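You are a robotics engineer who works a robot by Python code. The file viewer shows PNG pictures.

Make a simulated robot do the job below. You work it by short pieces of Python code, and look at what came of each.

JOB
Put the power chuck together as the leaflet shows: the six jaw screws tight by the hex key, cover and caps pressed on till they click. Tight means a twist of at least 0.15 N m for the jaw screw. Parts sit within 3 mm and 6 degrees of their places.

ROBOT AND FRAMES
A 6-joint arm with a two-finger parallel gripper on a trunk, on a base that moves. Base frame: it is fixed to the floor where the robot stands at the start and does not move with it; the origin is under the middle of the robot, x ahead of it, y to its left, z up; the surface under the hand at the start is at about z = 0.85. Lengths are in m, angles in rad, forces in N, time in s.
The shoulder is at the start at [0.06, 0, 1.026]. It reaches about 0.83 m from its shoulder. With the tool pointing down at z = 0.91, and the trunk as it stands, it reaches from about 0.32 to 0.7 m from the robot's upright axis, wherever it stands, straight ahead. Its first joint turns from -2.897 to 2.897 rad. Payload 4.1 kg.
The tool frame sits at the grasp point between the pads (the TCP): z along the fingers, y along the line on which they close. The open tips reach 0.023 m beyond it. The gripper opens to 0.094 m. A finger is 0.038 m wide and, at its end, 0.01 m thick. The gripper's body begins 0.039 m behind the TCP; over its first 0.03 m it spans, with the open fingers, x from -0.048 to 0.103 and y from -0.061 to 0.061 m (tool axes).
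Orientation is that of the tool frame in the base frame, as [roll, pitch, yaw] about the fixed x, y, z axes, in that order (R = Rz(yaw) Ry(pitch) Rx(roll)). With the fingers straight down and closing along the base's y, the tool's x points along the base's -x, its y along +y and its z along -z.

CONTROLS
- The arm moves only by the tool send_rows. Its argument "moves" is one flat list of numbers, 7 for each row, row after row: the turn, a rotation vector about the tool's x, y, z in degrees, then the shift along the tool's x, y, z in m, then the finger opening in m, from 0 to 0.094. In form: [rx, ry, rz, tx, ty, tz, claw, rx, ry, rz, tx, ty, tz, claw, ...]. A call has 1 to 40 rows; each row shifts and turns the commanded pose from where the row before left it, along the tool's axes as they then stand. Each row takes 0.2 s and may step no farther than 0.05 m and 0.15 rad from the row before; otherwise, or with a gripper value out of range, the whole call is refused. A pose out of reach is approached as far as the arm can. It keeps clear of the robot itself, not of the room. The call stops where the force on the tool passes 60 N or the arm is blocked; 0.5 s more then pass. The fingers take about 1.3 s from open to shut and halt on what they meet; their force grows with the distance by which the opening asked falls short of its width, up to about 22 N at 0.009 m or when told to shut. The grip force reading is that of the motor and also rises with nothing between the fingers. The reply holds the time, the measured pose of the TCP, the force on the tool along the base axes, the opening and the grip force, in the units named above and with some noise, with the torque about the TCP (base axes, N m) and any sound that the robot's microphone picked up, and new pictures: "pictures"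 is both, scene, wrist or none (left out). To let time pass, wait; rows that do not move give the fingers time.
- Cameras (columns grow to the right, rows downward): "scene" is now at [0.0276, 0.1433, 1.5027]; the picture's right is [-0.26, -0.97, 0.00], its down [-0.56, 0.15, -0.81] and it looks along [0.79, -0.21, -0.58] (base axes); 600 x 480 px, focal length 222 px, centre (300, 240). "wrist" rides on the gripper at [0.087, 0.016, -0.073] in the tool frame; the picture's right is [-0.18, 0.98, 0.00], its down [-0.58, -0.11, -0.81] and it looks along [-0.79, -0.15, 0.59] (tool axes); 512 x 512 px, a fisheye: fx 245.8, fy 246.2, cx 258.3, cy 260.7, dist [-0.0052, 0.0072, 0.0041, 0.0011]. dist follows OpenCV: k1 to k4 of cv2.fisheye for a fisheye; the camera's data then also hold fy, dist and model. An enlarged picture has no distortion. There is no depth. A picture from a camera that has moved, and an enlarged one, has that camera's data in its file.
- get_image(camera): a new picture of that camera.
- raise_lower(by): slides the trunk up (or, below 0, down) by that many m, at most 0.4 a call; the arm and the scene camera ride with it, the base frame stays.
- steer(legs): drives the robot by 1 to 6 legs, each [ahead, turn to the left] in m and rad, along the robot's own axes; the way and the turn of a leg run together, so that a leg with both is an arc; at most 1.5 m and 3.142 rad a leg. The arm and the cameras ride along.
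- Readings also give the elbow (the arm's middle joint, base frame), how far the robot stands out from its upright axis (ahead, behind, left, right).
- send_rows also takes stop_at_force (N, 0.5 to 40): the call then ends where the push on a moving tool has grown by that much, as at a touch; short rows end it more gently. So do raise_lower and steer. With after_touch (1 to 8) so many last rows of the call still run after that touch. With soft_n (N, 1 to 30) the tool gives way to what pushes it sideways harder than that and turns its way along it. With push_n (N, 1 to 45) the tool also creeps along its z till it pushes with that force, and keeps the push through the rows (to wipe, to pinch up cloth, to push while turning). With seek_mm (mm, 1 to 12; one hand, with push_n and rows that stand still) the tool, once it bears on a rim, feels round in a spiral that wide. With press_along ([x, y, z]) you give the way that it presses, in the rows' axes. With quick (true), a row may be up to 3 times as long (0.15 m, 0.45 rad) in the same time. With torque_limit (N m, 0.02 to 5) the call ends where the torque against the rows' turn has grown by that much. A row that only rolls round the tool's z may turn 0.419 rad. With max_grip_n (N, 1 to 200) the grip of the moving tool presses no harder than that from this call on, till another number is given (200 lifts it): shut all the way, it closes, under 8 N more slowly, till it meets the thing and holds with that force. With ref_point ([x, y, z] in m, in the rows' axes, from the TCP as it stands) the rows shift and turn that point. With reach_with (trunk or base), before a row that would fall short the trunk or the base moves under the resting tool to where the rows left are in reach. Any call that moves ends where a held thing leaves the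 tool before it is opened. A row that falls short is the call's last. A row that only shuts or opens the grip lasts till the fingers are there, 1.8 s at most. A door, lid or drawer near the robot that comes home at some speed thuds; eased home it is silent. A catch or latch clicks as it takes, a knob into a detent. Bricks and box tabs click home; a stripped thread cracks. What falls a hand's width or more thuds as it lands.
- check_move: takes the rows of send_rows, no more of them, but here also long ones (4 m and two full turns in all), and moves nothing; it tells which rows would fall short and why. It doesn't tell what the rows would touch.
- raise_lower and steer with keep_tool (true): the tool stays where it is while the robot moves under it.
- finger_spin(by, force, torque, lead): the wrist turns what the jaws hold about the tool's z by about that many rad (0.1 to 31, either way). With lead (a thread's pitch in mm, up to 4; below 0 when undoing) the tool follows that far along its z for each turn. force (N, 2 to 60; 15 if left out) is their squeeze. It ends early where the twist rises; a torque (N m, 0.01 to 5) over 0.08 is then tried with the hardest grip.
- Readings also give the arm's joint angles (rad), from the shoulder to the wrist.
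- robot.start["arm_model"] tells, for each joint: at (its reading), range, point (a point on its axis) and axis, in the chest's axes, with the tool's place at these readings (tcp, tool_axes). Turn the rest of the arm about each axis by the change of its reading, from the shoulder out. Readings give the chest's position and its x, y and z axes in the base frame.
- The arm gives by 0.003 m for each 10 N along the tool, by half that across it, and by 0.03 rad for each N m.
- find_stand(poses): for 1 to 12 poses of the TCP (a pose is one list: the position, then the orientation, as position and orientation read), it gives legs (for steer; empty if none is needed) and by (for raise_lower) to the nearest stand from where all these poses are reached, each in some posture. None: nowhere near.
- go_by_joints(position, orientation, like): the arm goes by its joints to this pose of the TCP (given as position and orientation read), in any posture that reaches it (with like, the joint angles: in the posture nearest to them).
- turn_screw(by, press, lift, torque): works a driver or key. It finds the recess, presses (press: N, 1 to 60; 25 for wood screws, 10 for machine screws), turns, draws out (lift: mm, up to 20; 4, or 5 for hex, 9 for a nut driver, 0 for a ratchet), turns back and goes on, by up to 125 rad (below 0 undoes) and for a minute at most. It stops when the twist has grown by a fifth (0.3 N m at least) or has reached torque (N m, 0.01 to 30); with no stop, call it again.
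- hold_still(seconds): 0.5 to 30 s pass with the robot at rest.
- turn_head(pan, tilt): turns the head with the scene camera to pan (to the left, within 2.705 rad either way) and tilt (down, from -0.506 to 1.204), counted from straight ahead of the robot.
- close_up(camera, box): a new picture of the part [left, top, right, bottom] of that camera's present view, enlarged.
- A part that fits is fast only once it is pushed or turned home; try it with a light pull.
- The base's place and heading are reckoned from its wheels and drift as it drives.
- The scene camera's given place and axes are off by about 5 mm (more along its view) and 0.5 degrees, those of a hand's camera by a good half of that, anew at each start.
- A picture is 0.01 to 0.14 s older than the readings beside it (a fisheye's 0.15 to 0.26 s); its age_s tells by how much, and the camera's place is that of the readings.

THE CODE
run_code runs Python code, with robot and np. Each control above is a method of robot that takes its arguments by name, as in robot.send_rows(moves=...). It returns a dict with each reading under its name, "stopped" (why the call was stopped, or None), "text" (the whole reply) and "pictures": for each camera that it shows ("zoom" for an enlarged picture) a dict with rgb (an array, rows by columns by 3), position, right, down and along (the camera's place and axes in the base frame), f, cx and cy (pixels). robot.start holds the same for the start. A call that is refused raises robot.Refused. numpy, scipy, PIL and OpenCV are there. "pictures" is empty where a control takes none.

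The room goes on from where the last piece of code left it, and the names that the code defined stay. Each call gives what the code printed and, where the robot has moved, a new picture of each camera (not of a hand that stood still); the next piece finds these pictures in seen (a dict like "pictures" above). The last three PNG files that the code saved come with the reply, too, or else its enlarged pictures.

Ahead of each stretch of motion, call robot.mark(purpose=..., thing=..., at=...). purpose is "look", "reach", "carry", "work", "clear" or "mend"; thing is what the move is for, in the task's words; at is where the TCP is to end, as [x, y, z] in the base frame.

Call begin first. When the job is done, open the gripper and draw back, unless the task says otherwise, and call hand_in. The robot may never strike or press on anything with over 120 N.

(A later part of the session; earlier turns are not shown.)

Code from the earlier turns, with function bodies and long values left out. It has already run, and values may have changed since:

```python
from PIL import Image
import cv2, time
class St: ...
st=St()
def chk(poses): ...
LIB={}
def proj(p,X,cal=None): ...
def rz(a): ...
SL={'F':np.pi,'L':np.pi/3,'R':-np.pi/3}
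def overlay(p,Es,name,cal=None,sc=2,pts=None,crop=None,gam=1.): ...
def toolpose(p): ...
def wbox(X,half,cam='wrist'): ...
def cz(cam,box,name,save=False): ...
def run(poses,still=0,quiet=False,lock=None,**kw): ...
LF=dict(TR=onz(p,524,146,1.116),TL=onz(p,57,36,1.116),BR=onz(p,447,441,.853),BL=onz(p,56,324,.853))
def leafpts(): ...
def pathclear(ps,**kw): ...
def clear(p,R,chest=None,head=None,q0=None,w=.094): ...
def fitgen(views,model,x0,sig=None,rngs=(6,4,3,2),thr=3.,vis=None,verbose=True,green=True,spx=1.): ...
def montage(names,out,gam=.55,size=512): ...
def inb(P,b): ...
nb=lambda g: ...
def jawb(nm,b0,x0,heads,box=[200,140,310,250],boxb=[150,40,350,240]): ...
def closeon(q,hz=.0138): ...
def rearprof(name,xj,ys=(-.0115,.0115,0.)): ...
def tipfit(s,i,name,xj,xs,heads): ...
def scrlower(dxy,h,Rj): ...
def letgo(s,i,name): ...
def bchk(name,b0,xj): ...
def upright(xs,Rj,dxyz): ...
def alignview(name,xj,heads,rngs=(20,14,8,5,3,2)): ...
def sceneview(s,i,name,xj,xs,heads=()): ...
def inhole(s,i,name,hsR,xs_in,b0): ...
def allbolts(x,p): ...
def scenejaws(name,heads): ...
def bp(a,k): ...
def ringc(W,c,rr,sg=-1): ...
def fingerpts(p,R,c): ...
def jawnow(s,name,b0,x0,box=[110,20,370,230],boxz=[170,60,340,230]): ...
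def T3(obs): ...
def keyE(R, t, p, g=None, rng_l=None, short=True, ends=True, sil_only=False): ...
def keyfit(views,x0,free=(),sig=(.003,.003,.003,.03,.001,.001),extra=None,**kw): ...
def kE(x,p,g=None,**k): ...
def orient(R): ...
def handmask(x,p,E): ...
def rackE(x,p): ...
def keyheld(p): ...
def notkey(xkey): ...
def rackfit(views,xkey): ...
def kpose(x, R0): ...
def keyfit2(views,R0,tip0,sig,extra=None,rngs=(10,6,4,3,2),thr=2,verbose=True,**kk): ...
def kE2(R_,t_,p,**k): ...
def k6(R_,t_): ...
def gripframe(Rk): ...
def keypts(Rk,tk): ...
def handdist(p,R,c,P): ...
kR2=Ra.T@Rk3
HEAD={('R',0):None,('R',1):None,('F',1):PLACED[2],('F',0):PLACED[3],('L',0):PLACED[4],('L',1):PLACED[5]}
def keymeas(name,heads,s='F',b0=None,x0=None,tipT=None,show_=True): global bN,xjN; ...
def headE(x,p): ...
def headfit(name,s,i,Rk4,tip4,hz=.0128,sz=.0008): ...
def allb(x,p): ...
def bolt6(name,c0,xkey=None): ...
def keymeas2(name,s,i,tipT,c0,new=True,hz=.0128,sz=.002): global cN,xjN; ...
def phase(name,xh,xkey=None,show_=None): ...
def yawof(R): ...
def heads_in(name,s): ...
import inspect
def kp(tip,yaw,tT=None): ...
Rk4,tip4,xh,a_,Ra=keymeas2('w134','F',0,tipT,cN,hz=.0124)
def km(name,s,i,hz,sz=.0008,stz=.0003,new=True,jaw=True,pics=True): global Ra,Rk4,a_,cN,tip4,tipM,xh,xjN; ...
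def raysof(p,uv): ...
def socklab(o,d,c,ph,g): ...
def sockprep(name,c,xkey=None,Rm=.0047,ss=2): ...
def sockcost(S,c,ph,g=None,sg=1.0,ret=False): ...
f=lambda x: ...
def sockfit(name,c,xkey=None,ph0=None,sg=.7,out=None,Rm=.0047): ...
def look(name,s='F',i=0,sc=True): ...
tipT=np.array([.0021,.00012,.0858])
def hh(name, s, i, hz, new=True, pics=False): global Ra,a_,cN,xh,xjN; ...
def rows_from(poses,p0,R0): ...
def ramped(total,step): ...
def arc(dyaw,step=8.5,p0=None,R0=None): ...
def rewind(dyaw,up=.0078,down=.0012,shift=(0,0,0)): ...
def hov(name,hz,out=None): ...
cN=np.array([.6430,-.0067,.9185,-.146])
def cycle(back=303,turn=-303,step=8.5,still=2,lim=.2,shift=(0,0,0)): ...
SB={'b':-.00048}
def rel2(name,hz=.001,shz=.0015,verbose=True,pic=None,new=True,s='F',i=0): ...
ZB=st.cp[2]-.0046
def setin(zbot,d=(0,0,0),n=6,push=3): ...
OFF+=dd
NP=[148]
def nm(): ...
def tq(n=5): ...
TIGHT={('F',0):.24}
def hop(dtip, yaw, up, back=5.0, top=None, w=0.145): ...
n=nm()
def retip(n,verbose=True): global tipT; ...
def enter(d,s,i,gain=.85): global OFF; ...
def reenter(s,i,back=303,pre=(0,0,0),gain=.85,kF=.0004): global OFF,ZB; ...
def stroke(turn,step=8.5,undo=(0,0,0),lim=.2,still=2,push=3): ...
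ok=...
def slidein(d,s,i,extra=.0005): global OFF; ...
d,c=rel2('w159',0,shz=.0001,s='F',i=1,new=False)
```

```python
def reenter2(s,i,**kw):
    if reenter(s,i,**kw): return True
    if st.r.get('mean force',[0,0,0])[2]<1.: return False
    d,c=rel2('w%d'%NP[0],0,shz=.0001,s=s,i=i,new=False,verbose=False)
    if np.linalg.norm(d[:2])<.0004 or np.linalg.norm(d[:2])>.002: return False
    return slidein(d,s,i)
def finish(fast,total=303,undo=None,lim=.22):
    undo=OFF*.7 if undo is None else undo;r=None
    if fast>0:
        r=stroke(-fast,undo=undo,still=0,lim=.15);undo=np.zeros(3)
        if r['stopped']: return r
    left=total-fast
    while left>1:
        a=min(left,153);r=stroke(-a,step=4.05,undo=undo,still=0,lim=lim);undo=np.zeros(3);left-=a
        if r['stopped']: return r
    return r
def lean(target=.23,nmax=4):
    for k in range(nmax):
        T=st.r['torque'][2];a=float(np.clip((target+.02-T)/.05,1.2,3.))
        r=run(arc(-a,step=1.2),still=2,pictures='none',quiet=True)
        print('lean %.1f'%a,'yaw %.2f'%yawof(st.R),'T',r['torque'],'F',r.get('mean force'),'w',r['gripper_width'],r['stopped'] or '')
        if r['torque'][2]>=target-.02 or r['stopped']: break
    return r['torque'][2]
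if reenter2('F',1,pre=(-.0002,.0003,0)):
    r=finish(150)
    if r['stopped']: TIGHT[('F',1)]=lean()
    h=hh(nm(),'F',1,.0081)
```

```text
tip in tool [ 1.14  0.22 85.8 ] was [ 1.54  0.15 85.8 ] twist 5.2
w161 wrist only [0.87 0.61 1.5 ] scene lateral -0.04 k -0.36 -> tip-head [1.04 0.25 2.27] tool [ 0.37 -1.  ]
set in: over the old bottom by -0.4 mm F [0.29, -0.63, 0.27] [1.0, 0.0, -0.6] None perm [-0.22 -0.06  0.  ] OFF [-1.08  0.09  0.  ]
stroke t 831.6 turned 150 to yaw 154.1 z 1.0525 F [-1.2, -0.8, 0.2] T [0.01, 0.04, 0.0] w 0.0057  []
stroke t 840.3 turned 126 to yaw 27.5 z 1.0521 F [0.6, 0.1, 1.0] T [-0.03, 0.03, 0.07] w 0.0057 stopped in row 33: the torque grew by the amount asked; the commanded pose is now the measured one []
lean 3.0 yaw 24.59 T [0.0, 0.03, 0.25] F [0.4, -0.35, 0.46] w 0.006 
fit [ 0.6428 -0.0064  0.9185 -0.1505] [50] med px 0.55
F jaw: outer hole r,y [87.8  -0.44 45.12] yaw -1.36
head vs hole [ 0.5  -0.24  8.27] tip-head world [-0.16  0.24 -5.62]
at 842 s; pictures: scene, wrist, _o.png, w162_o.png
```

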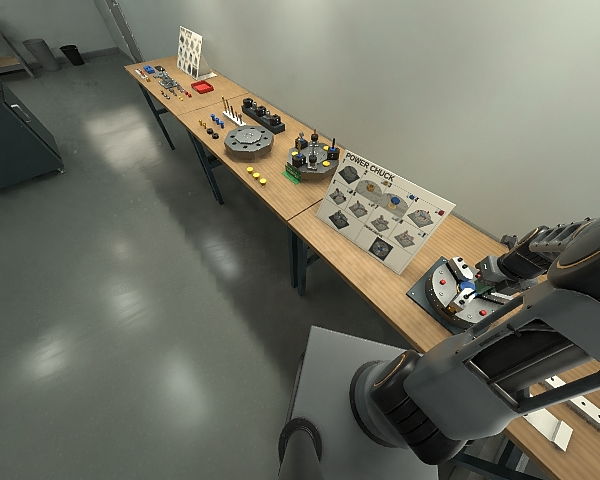

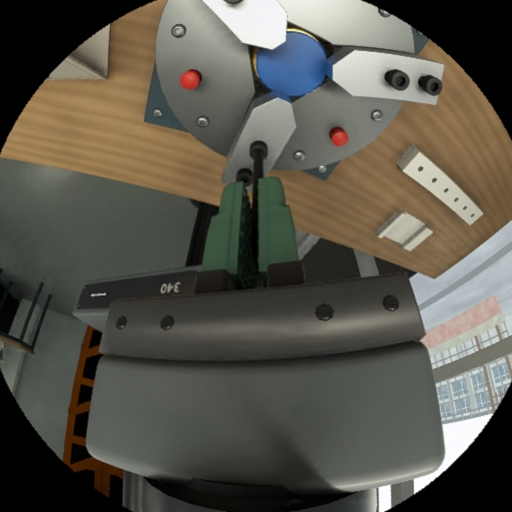

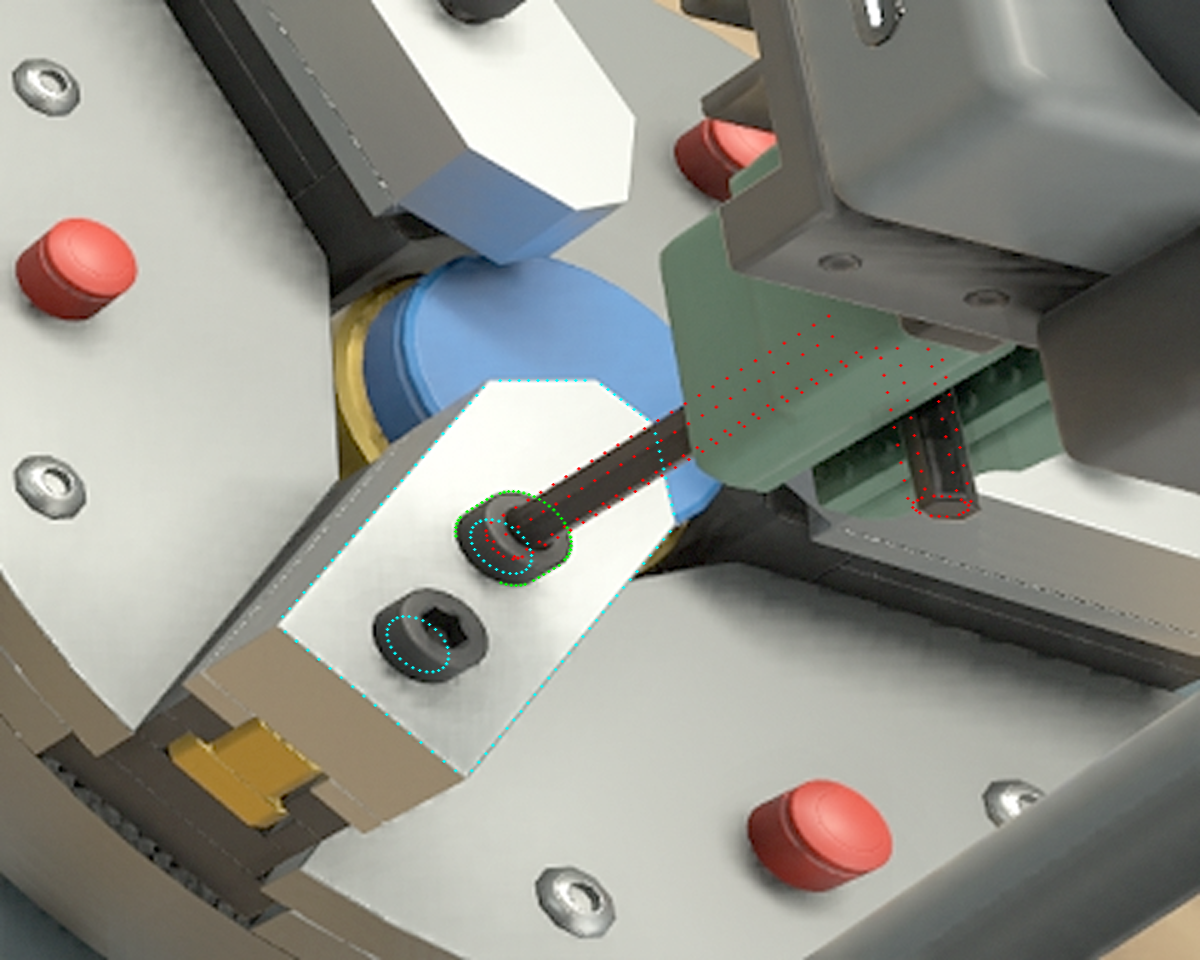

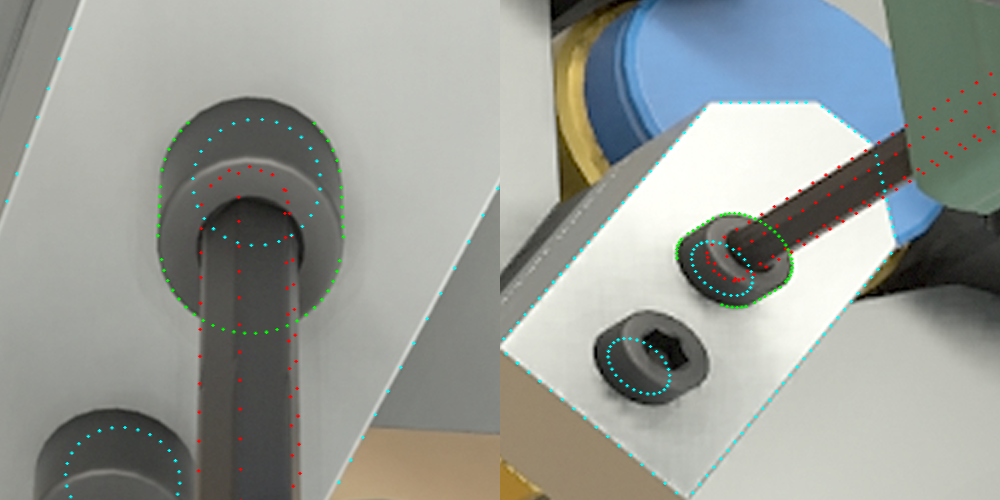

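```python
PH={};CS={}
for key in [('L',1),('L',0),('R',1),('R',0),('F',1),('F',0)][:4]:
    n=nm();cz('scene',wbox(HEAD[key],10,'scene'),n+'z')
    c=HEAD[key].copy()
    for rn in ((60,40,25),(14,8,4)): c=fitgen([n+'z'],headE,c,sig=(.004,.004,.0002),rngs=rn,thr=1.5,verbose=False)
    print(key,c);CS[key]=c
    try: cc,ph=sockfit(n+'z',c,None,sg=1.8);PH[key]=ph
    except Exception as e: print(e)
montage(['w%dz'%(NP[0]-k) for k in (3,2,1,0)],'socks')
```

```text
('L', 1) [0.6815 0.0405 0.9765]
w163z socket shift [-0.08  0.03] phase 47.2 cost 0.496 worst 1.895
('L', 0) [0.6964 0.0612 0.9777]
w164z socket shift [-0.13  0.09] phase 51.1 cost 0.591 worst 1.968
('R', 1) [ 0.6621 -0.0645  0.9765]
w165z socket shift [0.82 1.24] phase 9.6 cost 0.025 worst 0.050
('R', 0) [ 0.6761 -0.0913  0.9765]
w166z socket shift [-0.93 -0.72] phase 10.6 cost 0.006 worst 0.007
at 842 s; pictures: none, as the robot has not moved
```

```python
ims=[cv2.resize((255*(LIB['w%dz'%k]['rgb']/255.)**.55).astype(np.uint8),(450,360)) for k in (163,164,165,166)]
Image.fromarray(np.vstack([np.hstack(ims[:2]),np.hstack(ims[2:])])).save('socks2.png')
n=nm();cz('wrist',wbox((HEAD[('R',0)]+HEAD[('R',1)])/2,42),n)
for key in [('R',1),('R',0)]:
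    c=HEAD[key].copy()
    for rn in ((25,16),(10,6,3)): c=fitgen([n],headE,c,sig=(.004,.004,.0002),rngs=rn,thr=1.5,verbose=False)
    print(key,c);CS[key]=c;cc,PH[key]=sockfit(n,c,None)
overlay(LIB[n],[headE(CS[k],LIB[n]) for k in [('R',1),('R',0)]],'rs',sc=2,gam=.55)
print(PH,st.cp+st.cR@tipT,xh,cN)
```

```text
('R', 1) [ 0.6646 -0.0647  0.9765]
w167 socket shift [-0.01  0.16] phase 52.0 cost 0.305 worst 1.980
('R', 0) [ 0.6741 -0.0888  0.9765]
w167 socket shift [-0.    0.14] phase 51.3 cost 0.271 worst 2.409
{('L', 1): np.float64(47.168474760928056), ('L', 0): np.float64(51.12389339042405), ('R', 1): np.float64(51.959395272490845), ('R', 0): np.float64(51.29158214046029)} [0.5811 0.0029 0.9663] [0.5813 0.003  0.9719] [ 0.6428 -0.0064  0.9185 -0.1505]
at 842 s; pictures: socks2.png, rs.png
```

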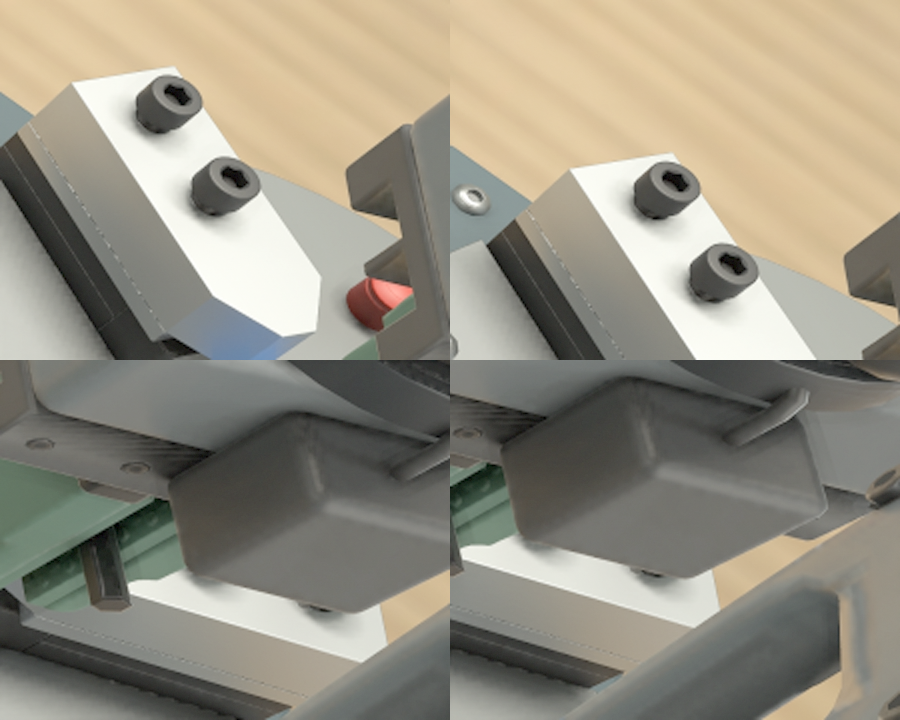

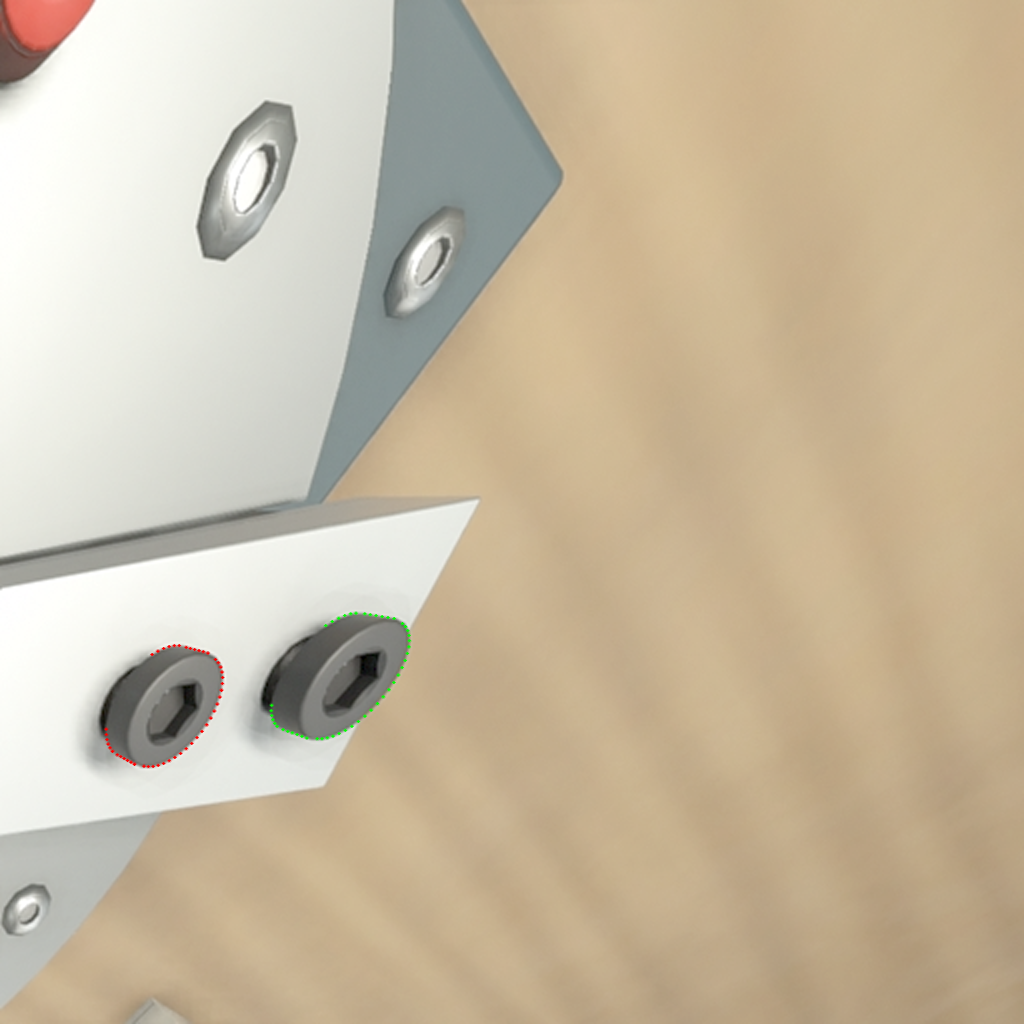

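```python
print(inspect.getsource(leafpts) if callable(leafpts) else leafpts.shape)
for key in [('L',1),('L',0),('R',1),('R',0)]:
    out=[]
    for y in [347,340,300,200,130,120,110,100,90,80,70,60,50,40,20,3,-5]:
        for z in (.9675,):
            p,R=kp(np.r_[HEAD[key][:2],z],y);o=clear(p,R,w=.006)
            d={k:v for k,v in o[0].items()} if isinstance(o,tuple) else o
            out.append((y,o))
    print(key)
    for y,o in out[:3]+out[-2:] if key[0]=='R' else out: print('  ',y,o)
```

```text
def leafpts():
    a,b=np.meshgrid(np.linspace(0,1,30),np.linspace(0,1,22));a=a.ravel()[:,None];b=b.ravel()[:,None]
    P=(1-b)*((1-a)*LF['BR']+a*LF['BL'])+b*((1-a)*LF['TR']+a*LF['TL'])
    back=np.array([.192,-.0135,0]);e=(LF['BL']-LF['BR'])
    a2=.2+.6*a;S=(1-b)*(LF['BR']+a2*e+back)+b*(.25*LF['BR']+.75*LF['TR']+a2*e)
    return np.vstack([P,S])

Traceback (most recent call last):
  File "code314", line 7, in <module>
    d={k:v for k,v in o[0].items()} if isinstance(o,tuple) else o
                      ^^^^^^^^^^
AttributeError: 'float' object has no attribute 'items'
at 842 s; pictures: none, as the robot has not moved
```

```python
print(LF)
for key in [('L',1),('L',0),('R',1),('R',0)]:
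    print(key)
    for y in ([347,340,130,120,110,100,90,80,70,60,50,40,20,3,-5] if key[0]=='L' else [347,340,3,-5,-12]):
        p,R=kp(np.r_[HEAD[key][:2],.9675],y);o=clear(p,R,w=.006)
        print('  ',y,o[0],o[1],np.round(o[-1],2) if not isinstance(o[-1],dict) else '')
print(o)
```

```text
{'TR': array([0.7411, 0.1702, 1.116 ]), 'TL': array([0.7575, 0.5881, 1.116 ]), 'BR': array([0.5939, 0.1759, 0.853 ]), 'BL': array([0.6081, 0.5958, 0.853 ])}
('L', 1)
   347 0.083 hand [ 0.52  0.54  0.    1.66  0.    0.93 -2.96]
   340 0.083 hand [ 0.52  0.54  0.    1.66  0.    0.93 -2.84]
   130 0.076 hand [0.53 0.55 0.   1.66 0.   0.94 0.82]
   120 0.073 cam [0.53 0.55 0.   1.66 0.   0.94 1.  ]
   110 0.058 cam [0.53 0.55 0.   1.66 0.   0.94 1.17]
   100 0.042 cam [0.53 0.55 0.   1.66 0.   0.94 1.34]
   90 0.031 cam [0.53 0.55 0.   1.66 0.   0.93 1.52]
   80 0.029 cam [0.53 0.55 0.   1.66 0.   0.93 1.69]
   70 0.033 cam [0.53 0.54 0.   1.66 0.   0.93 1.87]
   60 0.035 cam [0.53 0.54 0.   1.66 0.   0.93 2.04]
   50 0.045 cam [0.53 0.54 0.   1.66 0.   0.93 2.22]
   40 0.06 cam [0.53 0.54 0.   1.66 0.   0.93 2.39]
   20 0.077 hand [0.53 0.54 0.   1.67 0.   0.93 2.74]
   3 0.077 hand [0.53 0.54 0.   1.67 0.02 0.93 3.  ]
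   -5 0.079 hand [ 0.5   0.54  0.    1.67 -0.06  0.93 -3.  ]
('L', 0)
   347 0.06 hand [ 0.48  0.59  0.    1.59  0.    0.97 -2.92]
   340 0.059 hand [ 0.48  0.59  0.    1.58  0.    0.97 -2.8 ]
   130 0.054 hand [0.49 0.6  0.   1.58 0.   0.97 0.86]
   120 0.051 cam [0.49 0.6  0.   1.58 0.   0.97 1.04]
   110 0.037 cam [0.49 0.59 0.   1.58 0.   0.97 1.21]
   100 0.023 cam [0.49 0.59 0.   1.58 0.   0.97 1.38]
   90 0.007 cam [0.49 0.59 0.   1.58 0.   0.97 1.56]
   80 0.008 cam [0.49 0.59 0.   1.58 0.   0.97 1.73]
   70 0.01 cam [0.49 0.59 0.   1.58 0.   0.97 1.91]
   60 0.016 cam [0.49 0.59 0.   1.58 0.   0.97 2.08]
   50 0.034 cam [0.49 0.59 0.   1.58 0.   0.97 2.26]
   40 0.052 cam [0.49 0.59 0.   1.58 0.   0.97 2.43]
   20 0.054 hand [0.49 0.59 0.   1.59 0.   0.96 2.78]
   3 0.055 hand [0.5  0.59 0.   1.59 0.04 0.96 3.  ]
   -5 0.058 hand [ 0.47  0.59  0.    1.59 -0.03  0.96 -3.  ]
('R', 1)
   347 0.188 hand [0.77 0.55 0.   1.66 0.06 0.93 3.  ]
   340 0.186 hand [ 0.73  0.55  0.    1.66 -0.03  0.93 -3.  ]
   3 0.182 hand [0.74 0.55 0.   1.66 0.   0.94 2.82]
   -5 0.185 hand [0.74 0.55 0.   1.66 0.   0.94 2.96]
   -12 0.188 hand [0.76 0.55 0.   1.66 0.05 0.93 3.  ]
('R', 0)
   347 0.209 hand [0.8  0.59 0.   1.58 0.03 0.96 3.  ]
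   340 0.206 hand [ 0.76  0.59  0.    1.59 -0.06  0.96 -3.  ]
   3 0.205 hand [0.79 0.59 0.   1.58 0.   0.97 2.78]
   -5 0.208 hand [0.79 0.59 0.   1.58 0.   0.97 2.92]
   -12 0.209 hand [0.79 0.59 0.   1.58 0.02 0.97 3.  ]
(0.209, 'hand', 0.0053, array([0.7947, 0.5922, 0.    , 1.5838, 0.0224, 0.9652, 3.002 ]))
at 842 s; pictures: none, as the robot has not moved
```

```python
tipn=st.cp+st.cR@tipT
# L inner from the chuck's frame as the wrist camera sees it now
Lin=np.r_[cN[:2],0]+rz(cN[3]+SL['L'])@np.array([.0608,-.0006,0]);print(Lin,HEAD[('L',1)],CS[('L',1)],tipn,xh)
dt=np.r_[Lin[:2]-xh[:2],.0046+(.0129-.0082)+.0025]
ps=hop(dt,287.5,.009,back=5,top=.019,w=.147);print(len(ps));chk(ps[:40]);pathclear(ps)
print(np.round(np.array([p+R@tipT for p,R,c in ps[::3]]),4))
robot.mark(purpose='carry',thing='hex key to the left inner jaw screw',at=[float(v) for v in ps[-1][0]])
r=run(ps,still=min(3,40-len(ps)),pictures='none')
def arrive(s,i,hz=.0025):
    n=nm();cz('wrist',[215,105,300,190],n);cz('scene',wbox(HEAD[(s,i)]+[0,0,.003],12,'scene'),n+'z');tw=retip(n)
    d,c=rel2(n,hz,shz=.001,s=s,i=i,new=False,pic=True);p=LIB[n];a,R=toolpose(p)
    cc,ph=sockfit(n,c,(R@kR2,a+R@tipT));print('key vertex',(yawof(R)+tw)%60);return d,(yawof(R)+tw)%60
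d,kv=arrive('L',1)
```

```text
[0.6812 0.0407 0.    ] [0.6788 0.0424 0.9765] [0.6815 0.0405 0.9765] [0.5811 0.0029 0.9663] [0.5813 0.003  0.9719]
39
every row is in reach
min clearance (0.082, 'hand') ik err 0.0 end q [ 0.53  0.54  0.    1.64  0.    0.96 -1.93]
[[0.5811 0.0029 0.9663]
 [0.5811 0.0029 0.9681]
 [0.5811 0.0029 0.976 ]
 [0.5816 0.003  0.9807]
 [0.588  0.0055 0.9853]
 [0.6005 0.0102 0.9853]
 [0.6168 0.0163 0.9853]
 [0.6349 0.0232 0.9853]
 [0.6525 0.0298 0.9853]
 [0.6675 0.0355 0.9853]
 [0.6778 0.0393 0.9853]
 [0.6811 0.0406 0.9831]
 [0.6811 0.0406 0.9797]]
t 849.9 p [0.6812 0.0423 1.0647] yaw 287.46 z-axis [-0.0014 -0.0022 -1.    ] F [-0.2, -0.1, -0.4] T [-0.02, -0.01, -0.01] w 0.0058 gf 22.5  
   cam-cmd [0.5 1.4 2.1] tcp-cmd [0.3 0.4 0.9] deg [-0.12  0.08 -0.04] q [0.524, 0.538, 0.0, 1.634, -0.002, 0.972, -1.925] chest z 1.1533
tip in tool [ 0.56  0.23 85.8 ] was [ 1.14  0.22 85.8 ] twist 2.6
w168 wrist only [0.82 0.2  2.49] scene lateral 0.05 k -0.48 -> tip-head [ 0.89 -0.27  3.4 ] tool [ 0.52 -0.76]
w168 socket shift [-0.01 -0.08] phase 52.1 cost 0.527 worst 0.819
key vertex 50.029197017998854
at 850 s; pictures: scene, wrist, w168_r.png
```

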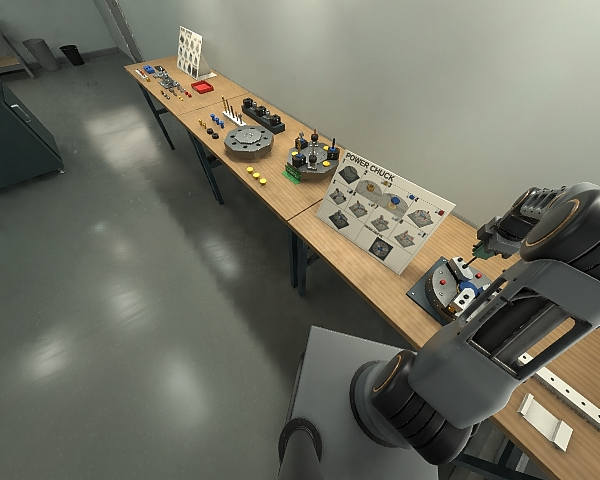

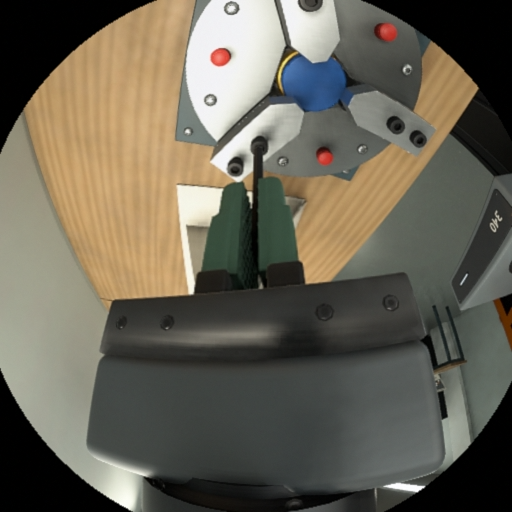

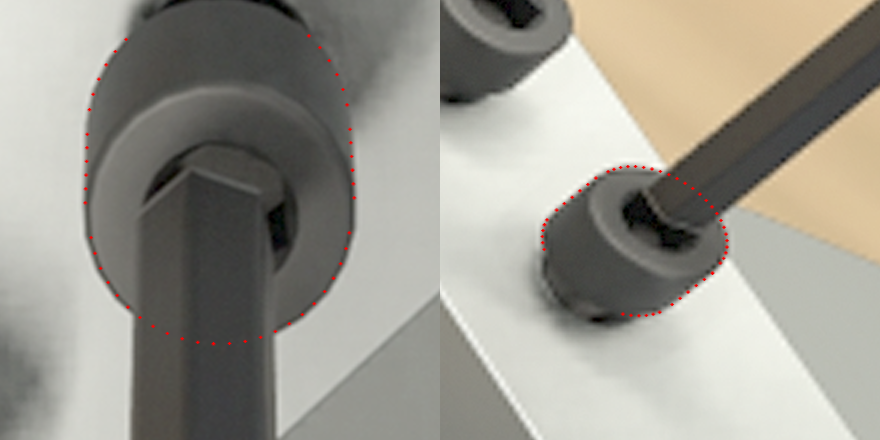

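```python
def enter(d,s,i,gain=.9,dyaw=0.):
    global OFF
    ZB=st.cp[2]-d[2]-.0046;dd=np.r_[-d[:2]*gain,0];OFF=np.zeros(3);R=st.cR@rz(-np.radians(dyaw));dz=max(.001,d[2]-.0015)
    r=run([(st.cp+dd-[0,0,dz*.3],R,0.),(st.cp+dd-[0,0,dz],R,0.)],still=6,push_n=3,pictures='none',quiet=True)
    gap=st.cp[2]-ZB;print('set in: z %.4f over the bottom by %.1f mm'%(st.cp[2],gap*1e3),'F',r.get('mean force'),r['contact_force'],r['stopped'])
    if gap>.0024:
        d,c=rel2(nm(),0,shz=.0001,s=s,i=i,pic=True)
        if not(.0004<np.linalg.norm(d[:2])<.002 and slidein(d,s,i)): return False
    rel2(nm(),-.0046,shz=.00005,s=s,i=i,pic=True);SB['b']=SB['last'];return True
HEAD[('L',1)]=CS[('L',1)].copy();HEAD[('L',0)]=CS[('L',0)].copy()
robot.mark(purpose='work',thing='left inner jaw screw, turned in by the hex key',at=[float(v) for v in st.cp-d-[0,0,.0046]])
ok=enter(d,'L',1,dyaw=1.)
n=nm();cz('scene',wbox(LF['TR'],30,'scene'),n+'z');overlay(LIB[n+'z'],[],n+'_lf',sc=1,pts=np.array([LF['TR']]))
print(proj(LIB[n+'z'],LF['TR']))
```

```text
set in: z 1.0567 over the bottom by -0.1 mm F [-0.36, -0.09, 0.93] [-0.3, 0.2, 2.4] None
w169 wrist only [-0.03  0.39 -4.61] scene lateral 0.08 k -0.50 -> tip-head [-0.02  0.36 -4.55] tool [-0.36 -0.09]
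[[299.7399 240.1913]]
at 852 s; pictures: scene, wrist, w169_r.png, w170_lf.png
```

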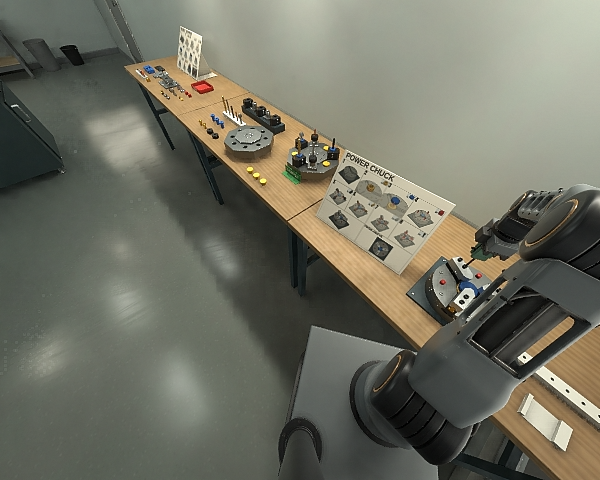

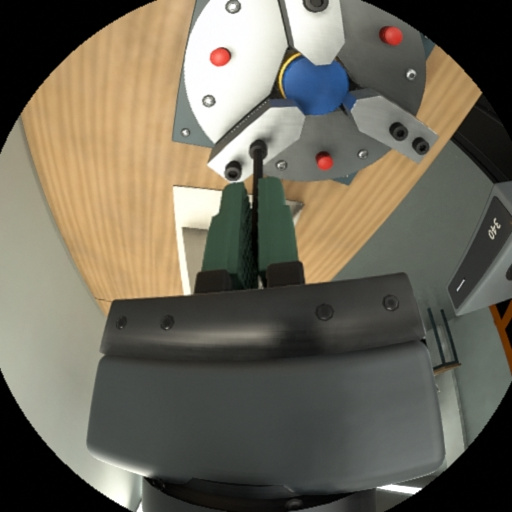

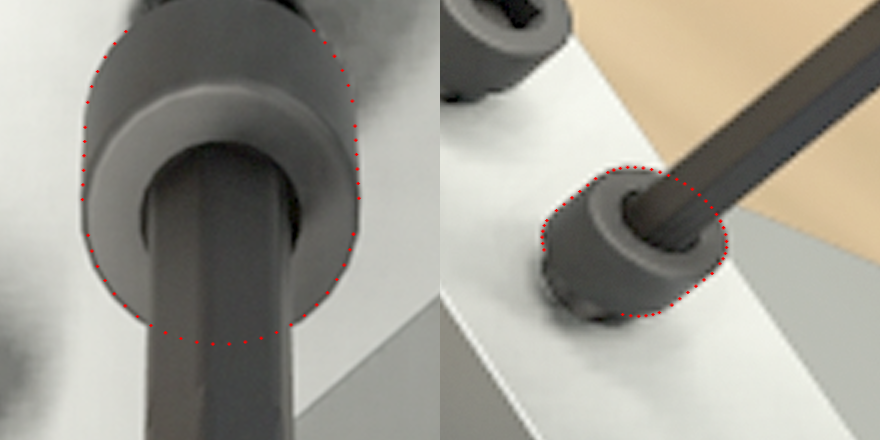

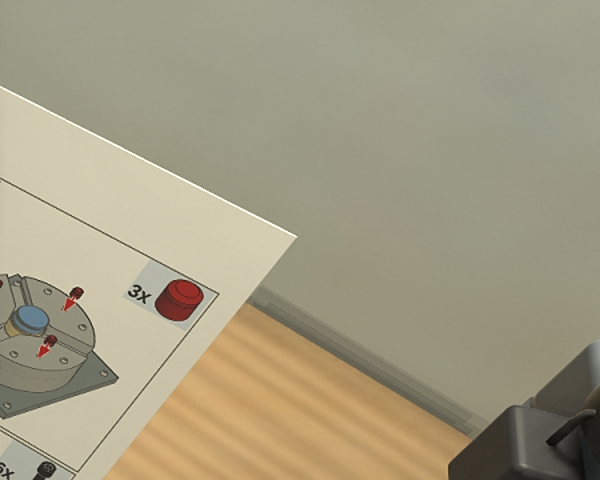

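```python
tipT=tipT+np.array([.00043,.00008,-.0008])
h=hh(nm(),'L',1,.0129)
uL=rz(cN[3]+SL['L'])[:,0];print(uL)
ps=arc(-281);chk(ps);pathclear(ps)
r=stroke(-281,undo=-uL*.0008,lim=.15)
h=hh(nm(),'L',1,.012)
```

```text
fit [ 0.6416 -0.0064  0.9198 -0.1448] [64] med px 0.6
L jaw: outer hole r,y [87.05 -1.62 43.24] yaw -0.29
head vs hole [ 0.54  0.24 12.8 ] tip-head world [-0.14 -0.17 -4.13]
[0.6197 0.7848 0.    ]
every row is in reach
min clearance (0.029, 'cam') ik err 0.0 end q [ 0.53  0.54  0.    1.65 -0.    0.95  2.96]
stroke t 859.3 turned 281 to yaw 7.3 z 1.0557 F [0.2, -0.68, 3.03] T [-0.01, -0.02, -0.03] w 0.0058  []
fit [ 0.6424 -0.0056  0.9225 -0.1471] [61] med px 0.53
L jaw: outer hole r,y [86.79 -1.47 41.41] yaw -0.58
head vs hole [ 1.29  0.34 11.66] tip-head world [-0.14 -0.1  -4.83]
at 859 s; pictures: scene, wrist, w171_o.png, _o.png, w172_o.png
```

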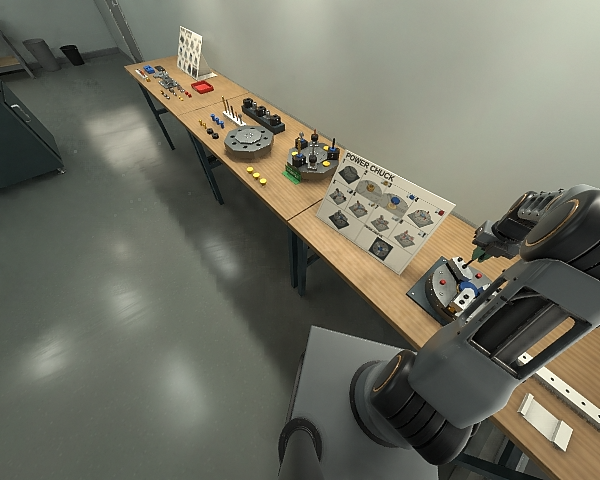

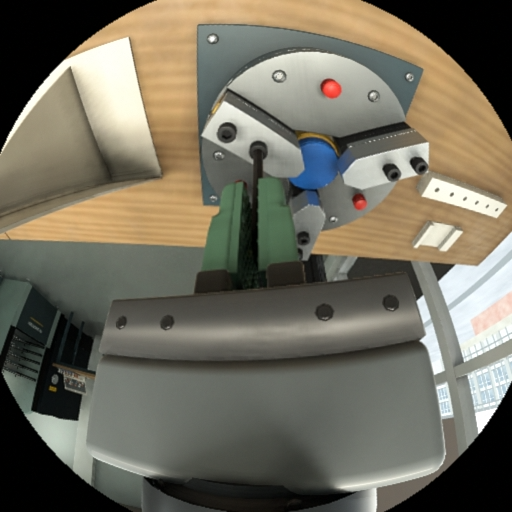

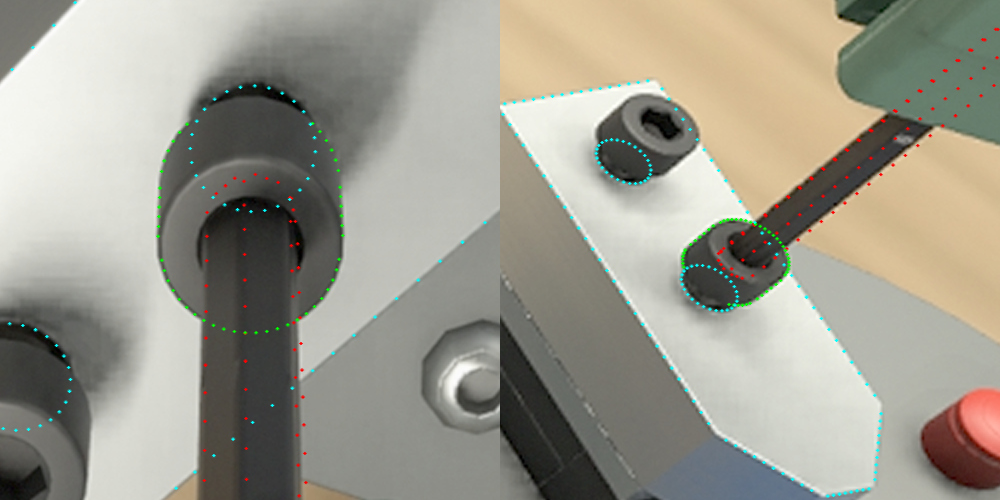

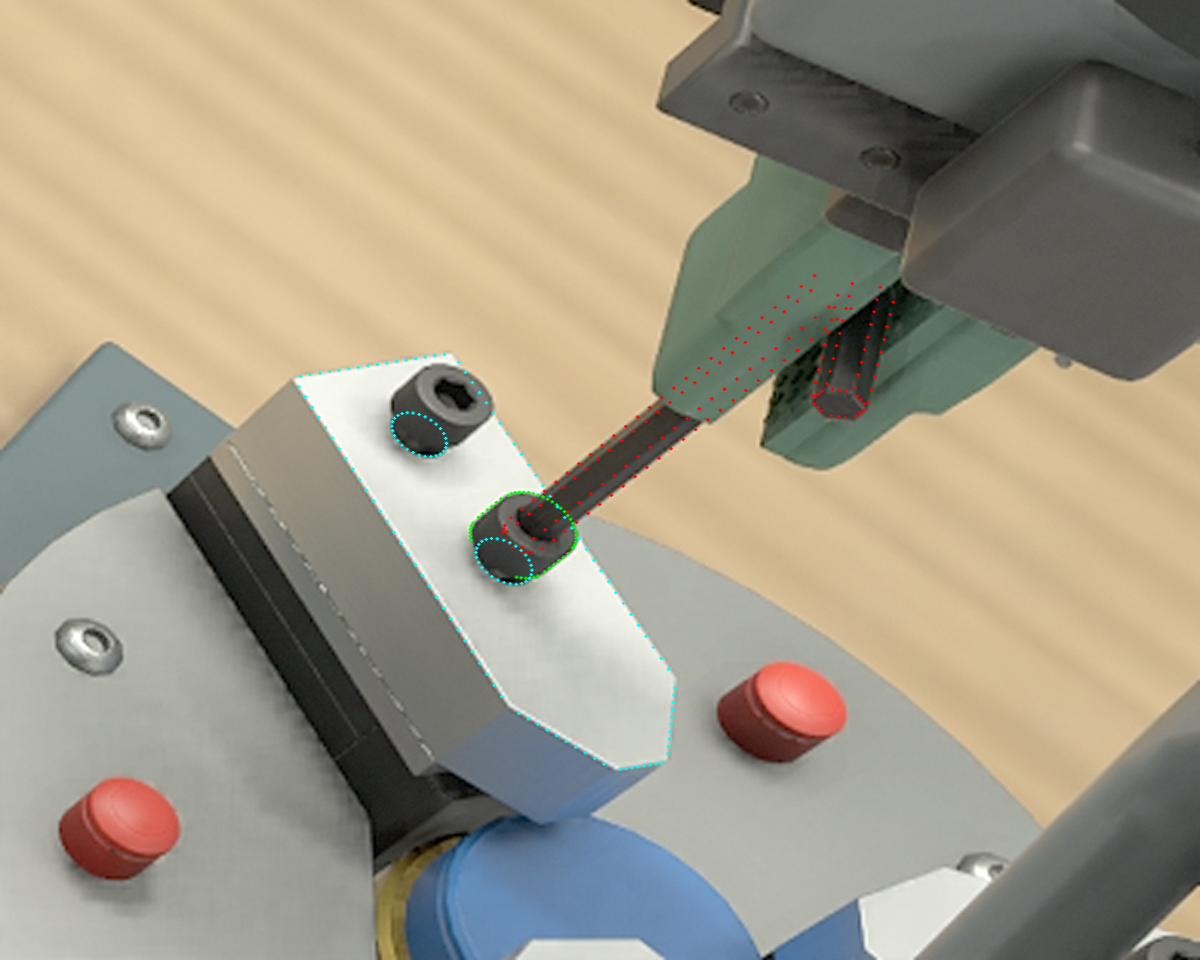

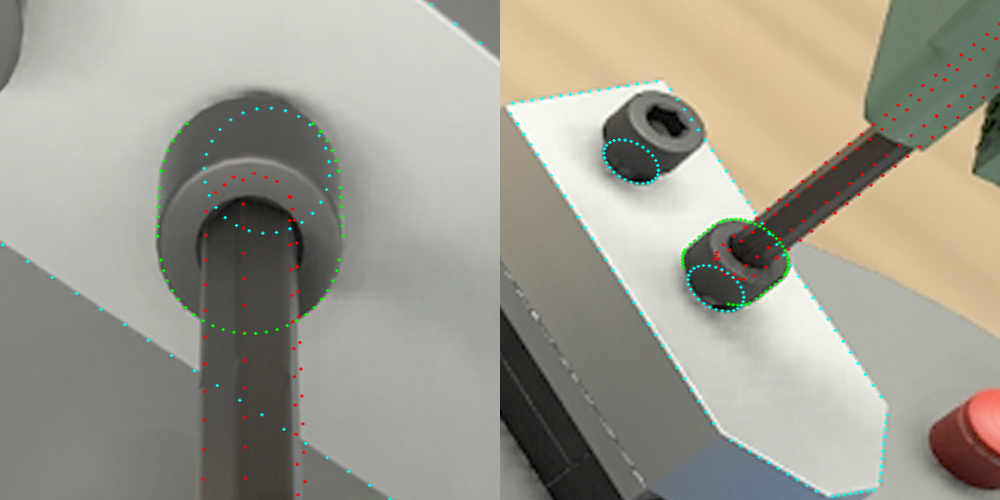

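```python
def strokes(s,i,n,turn=303,pre=(0,0,0),bias=(0,0,0)):
    for k in range(n):
        if not reenter2(s,i,back=turn,pre=pre): print('entry failed');return False
        r=stroke(-turn,undo=OFF*.7-np.array(bias),lim=.15)
        if r['stopped']: return False
    return True
SB['b']=-.0002
ok=strokes('L',1,3,pre=(0,.0003,0),bias=uL*.0002)
if ok: h=hh(nm(),'L',1,.0088)
```

```text
tip in tool [ 1.23  0.34 85.  ] was [ 0.99  0.31 85.  ] twist 3.9
w173 wrist only [0.25 0.57 1.5 ] scene lateral -0.26 k -0.37 -> tip-head [0.22 0.63 1.36] tool [-0.34 -0.58]
set in: over the old bottom by 0.4 mm F [-0.07, 0.19, 0.88] [-0.6, -0.1, 4.8] None perm [ 0.08 -0.27  0.  ] OFF [-0.19 -0.23  0.  ]
stroke t 873.2 turned 303 to yaw 7.2 z 1.0546 F [0.58, -0.73, 2.83] T [-0.05, -0.03, 0.02] w 0.0058  []
tip in tool [ 1.27  0.36 85.  ] was [ 1.23  0.34 85.  ] twist 4.2
w174 wrist only [-0.23  0.84  1.5 ] scene lateral -0.14 k -0.36 -> tip-head [-0.19  0.78  1.63] tool [-0.71 -0.36]
set in: over the old bottom by 0.2 mm F [0.04, -0.08, 1.44] [-1.0, -0.7, 4.4] None perm [ 0.23 -0.29  0.  ] OFF [ 0.16 -0.36  0.  ]
stroke t 887.1 turned 303 to yaw 7.4 z 1.0534 F [0.94, -0.25, 2.59] T [-0.03, -0.02, 0.01] w 0.0058  []
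tip in tool [ 1.31  0.34 85.  ] was [ 1.27  0.36 85.  ] twist 4.3
w175 wrist only [-0.38  1.23  1.5 ] scene lateral -0.06 k -0.36 -> tip-head [-0.3   1.1   1.79] tool [-1.03 -0.49]
set in: over the old bottom by 0.2 mm F [-0.03, -0.35, 0.57] [0.1, 0.1, 3.3] None perm [ 0.38 -0.1   0.  ] OFF [ 0.26 -0.64  0.  ]
stroke t 901.0 turned 303 to yaw 7.1 z 1.0527 F [0.54, -0.53, 3.39] T [-0.08, 0.0, 0.02] w 0.0058  []
fit [ 0.642  -0.0059  0.919  -0.1564] [56] med px 0.5
L jaw: outer hole r,y [86.73 -1.25 44.68] yaw 0.19
head vs hole [0.72 0.3  8.65] tip-head world [ 0.17 -0.01 -4.59]
at 901 s; pictures: scene, wrist, _o.png, w176_o.png
```

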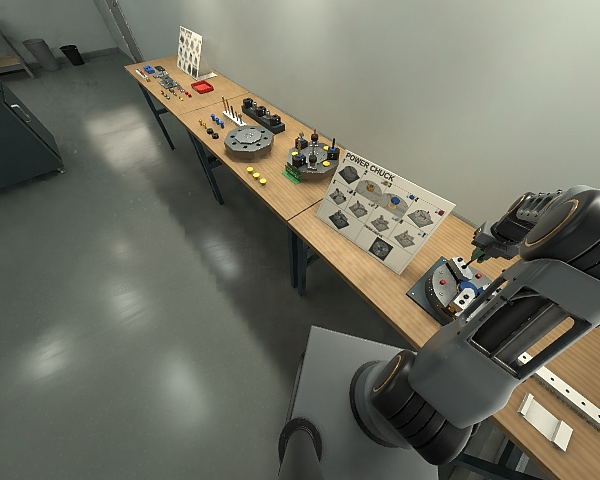

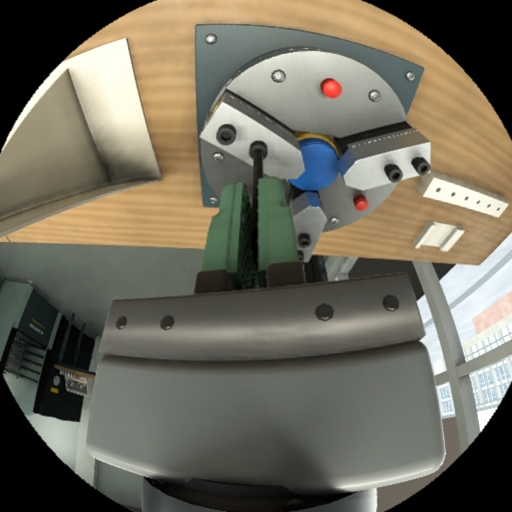

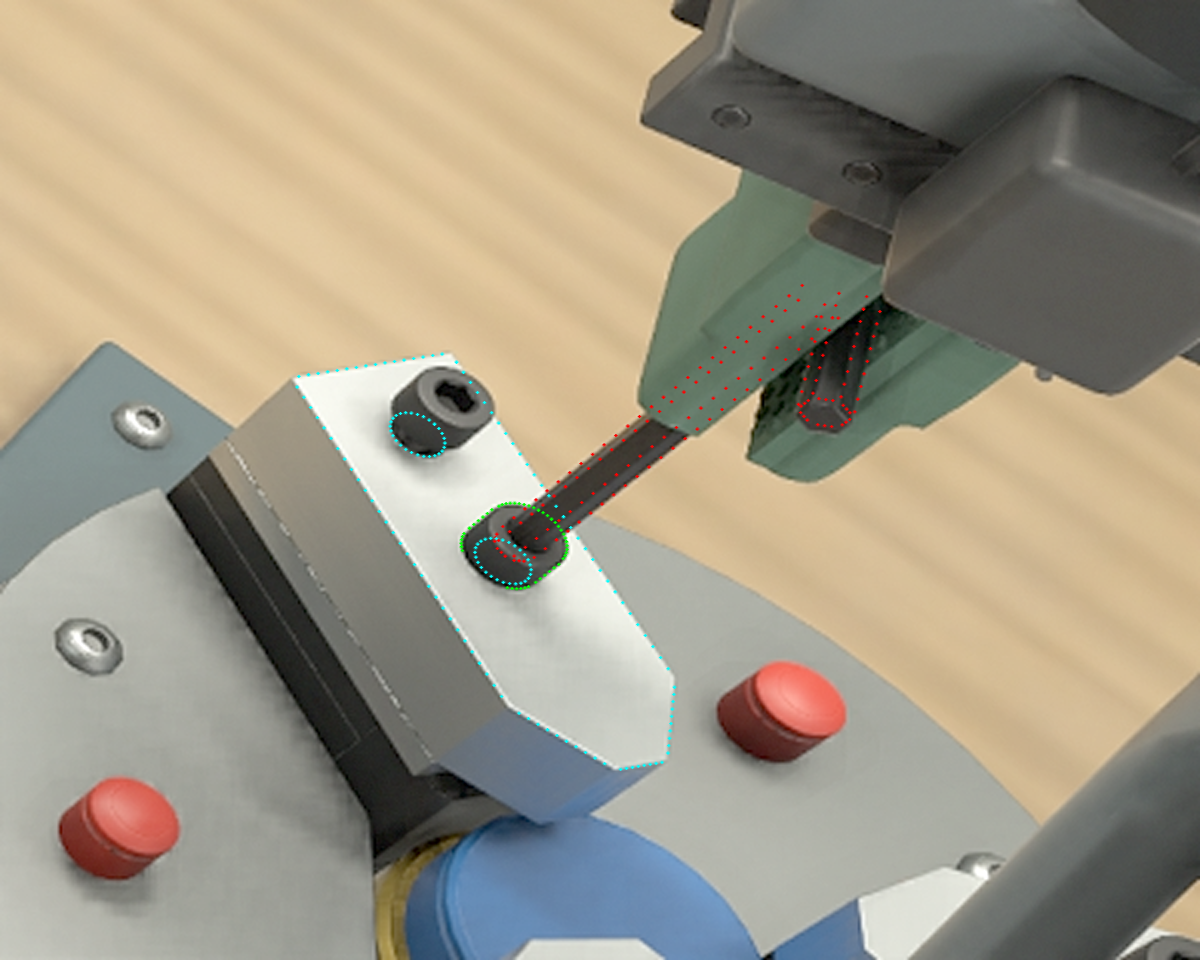

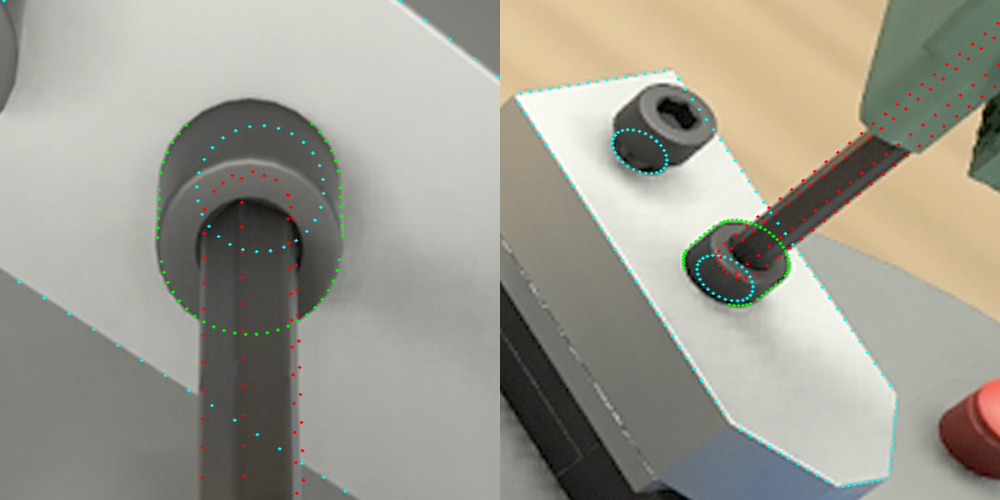

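```python
if reenter2('L',1,pre=(.0001,-.0003,0)):
    r=finish(190)
    if r['stopped']: TIGHT[('L',1)]=lean()
    h=hh(nm(),'L',1,.0081)
```

```text
tip in tool [ 1.3   0.34 85.  ] was [ 1.31  0.34 85.  ] twist 3.9
w177 wrist only [0.92 0.84 1.5 ] scene lateral 0.08 k -0.36 -> tip-head [1.08 0.56 2.1 ] tool [ 0.26 -1.19]
set in: over the old bottom by -0.1 mm F [-0.03, 0.09, 0.31] [-0.6, 0.2, 5.1] None perm [ 0.22 -0.21  0.  ] OFF [-0.82 -0.78  0.  ]
stroke t 912.1 turned 190 to yaw 120.1 z 1.0532 F [0.2, 0.0, 2.3] T [0.02, -0.11, 0.02] w 0.0058  []
stroke t 920.2 turned 91 to yaw 29.9 z 1.0523 F [0.3, 0.4, 0.4] T [-0.01, -0.05, 0.03] w 0.0058 stopped in row 24: the torque grew by the amount asked; the commanded pose is now the measured one []
lean 3.0 yaw 27.39 T [0.02, -0.01, 0.23] F [0.08, -0.31, 0.33] w 0.006 
fit [ 0.6422 -0.0057  0.9221 -0.1482] [59] med px 0.51
L jaw: outer hole r,y [86.3  -1.22 41.82] yaw -1.48
head vs hole [0.65 0.05 8.35] tip-head world [-0.17  0.07 -5.01]
at 922 s; pictures: scene, wrist, _o.png, w178_o.png
```

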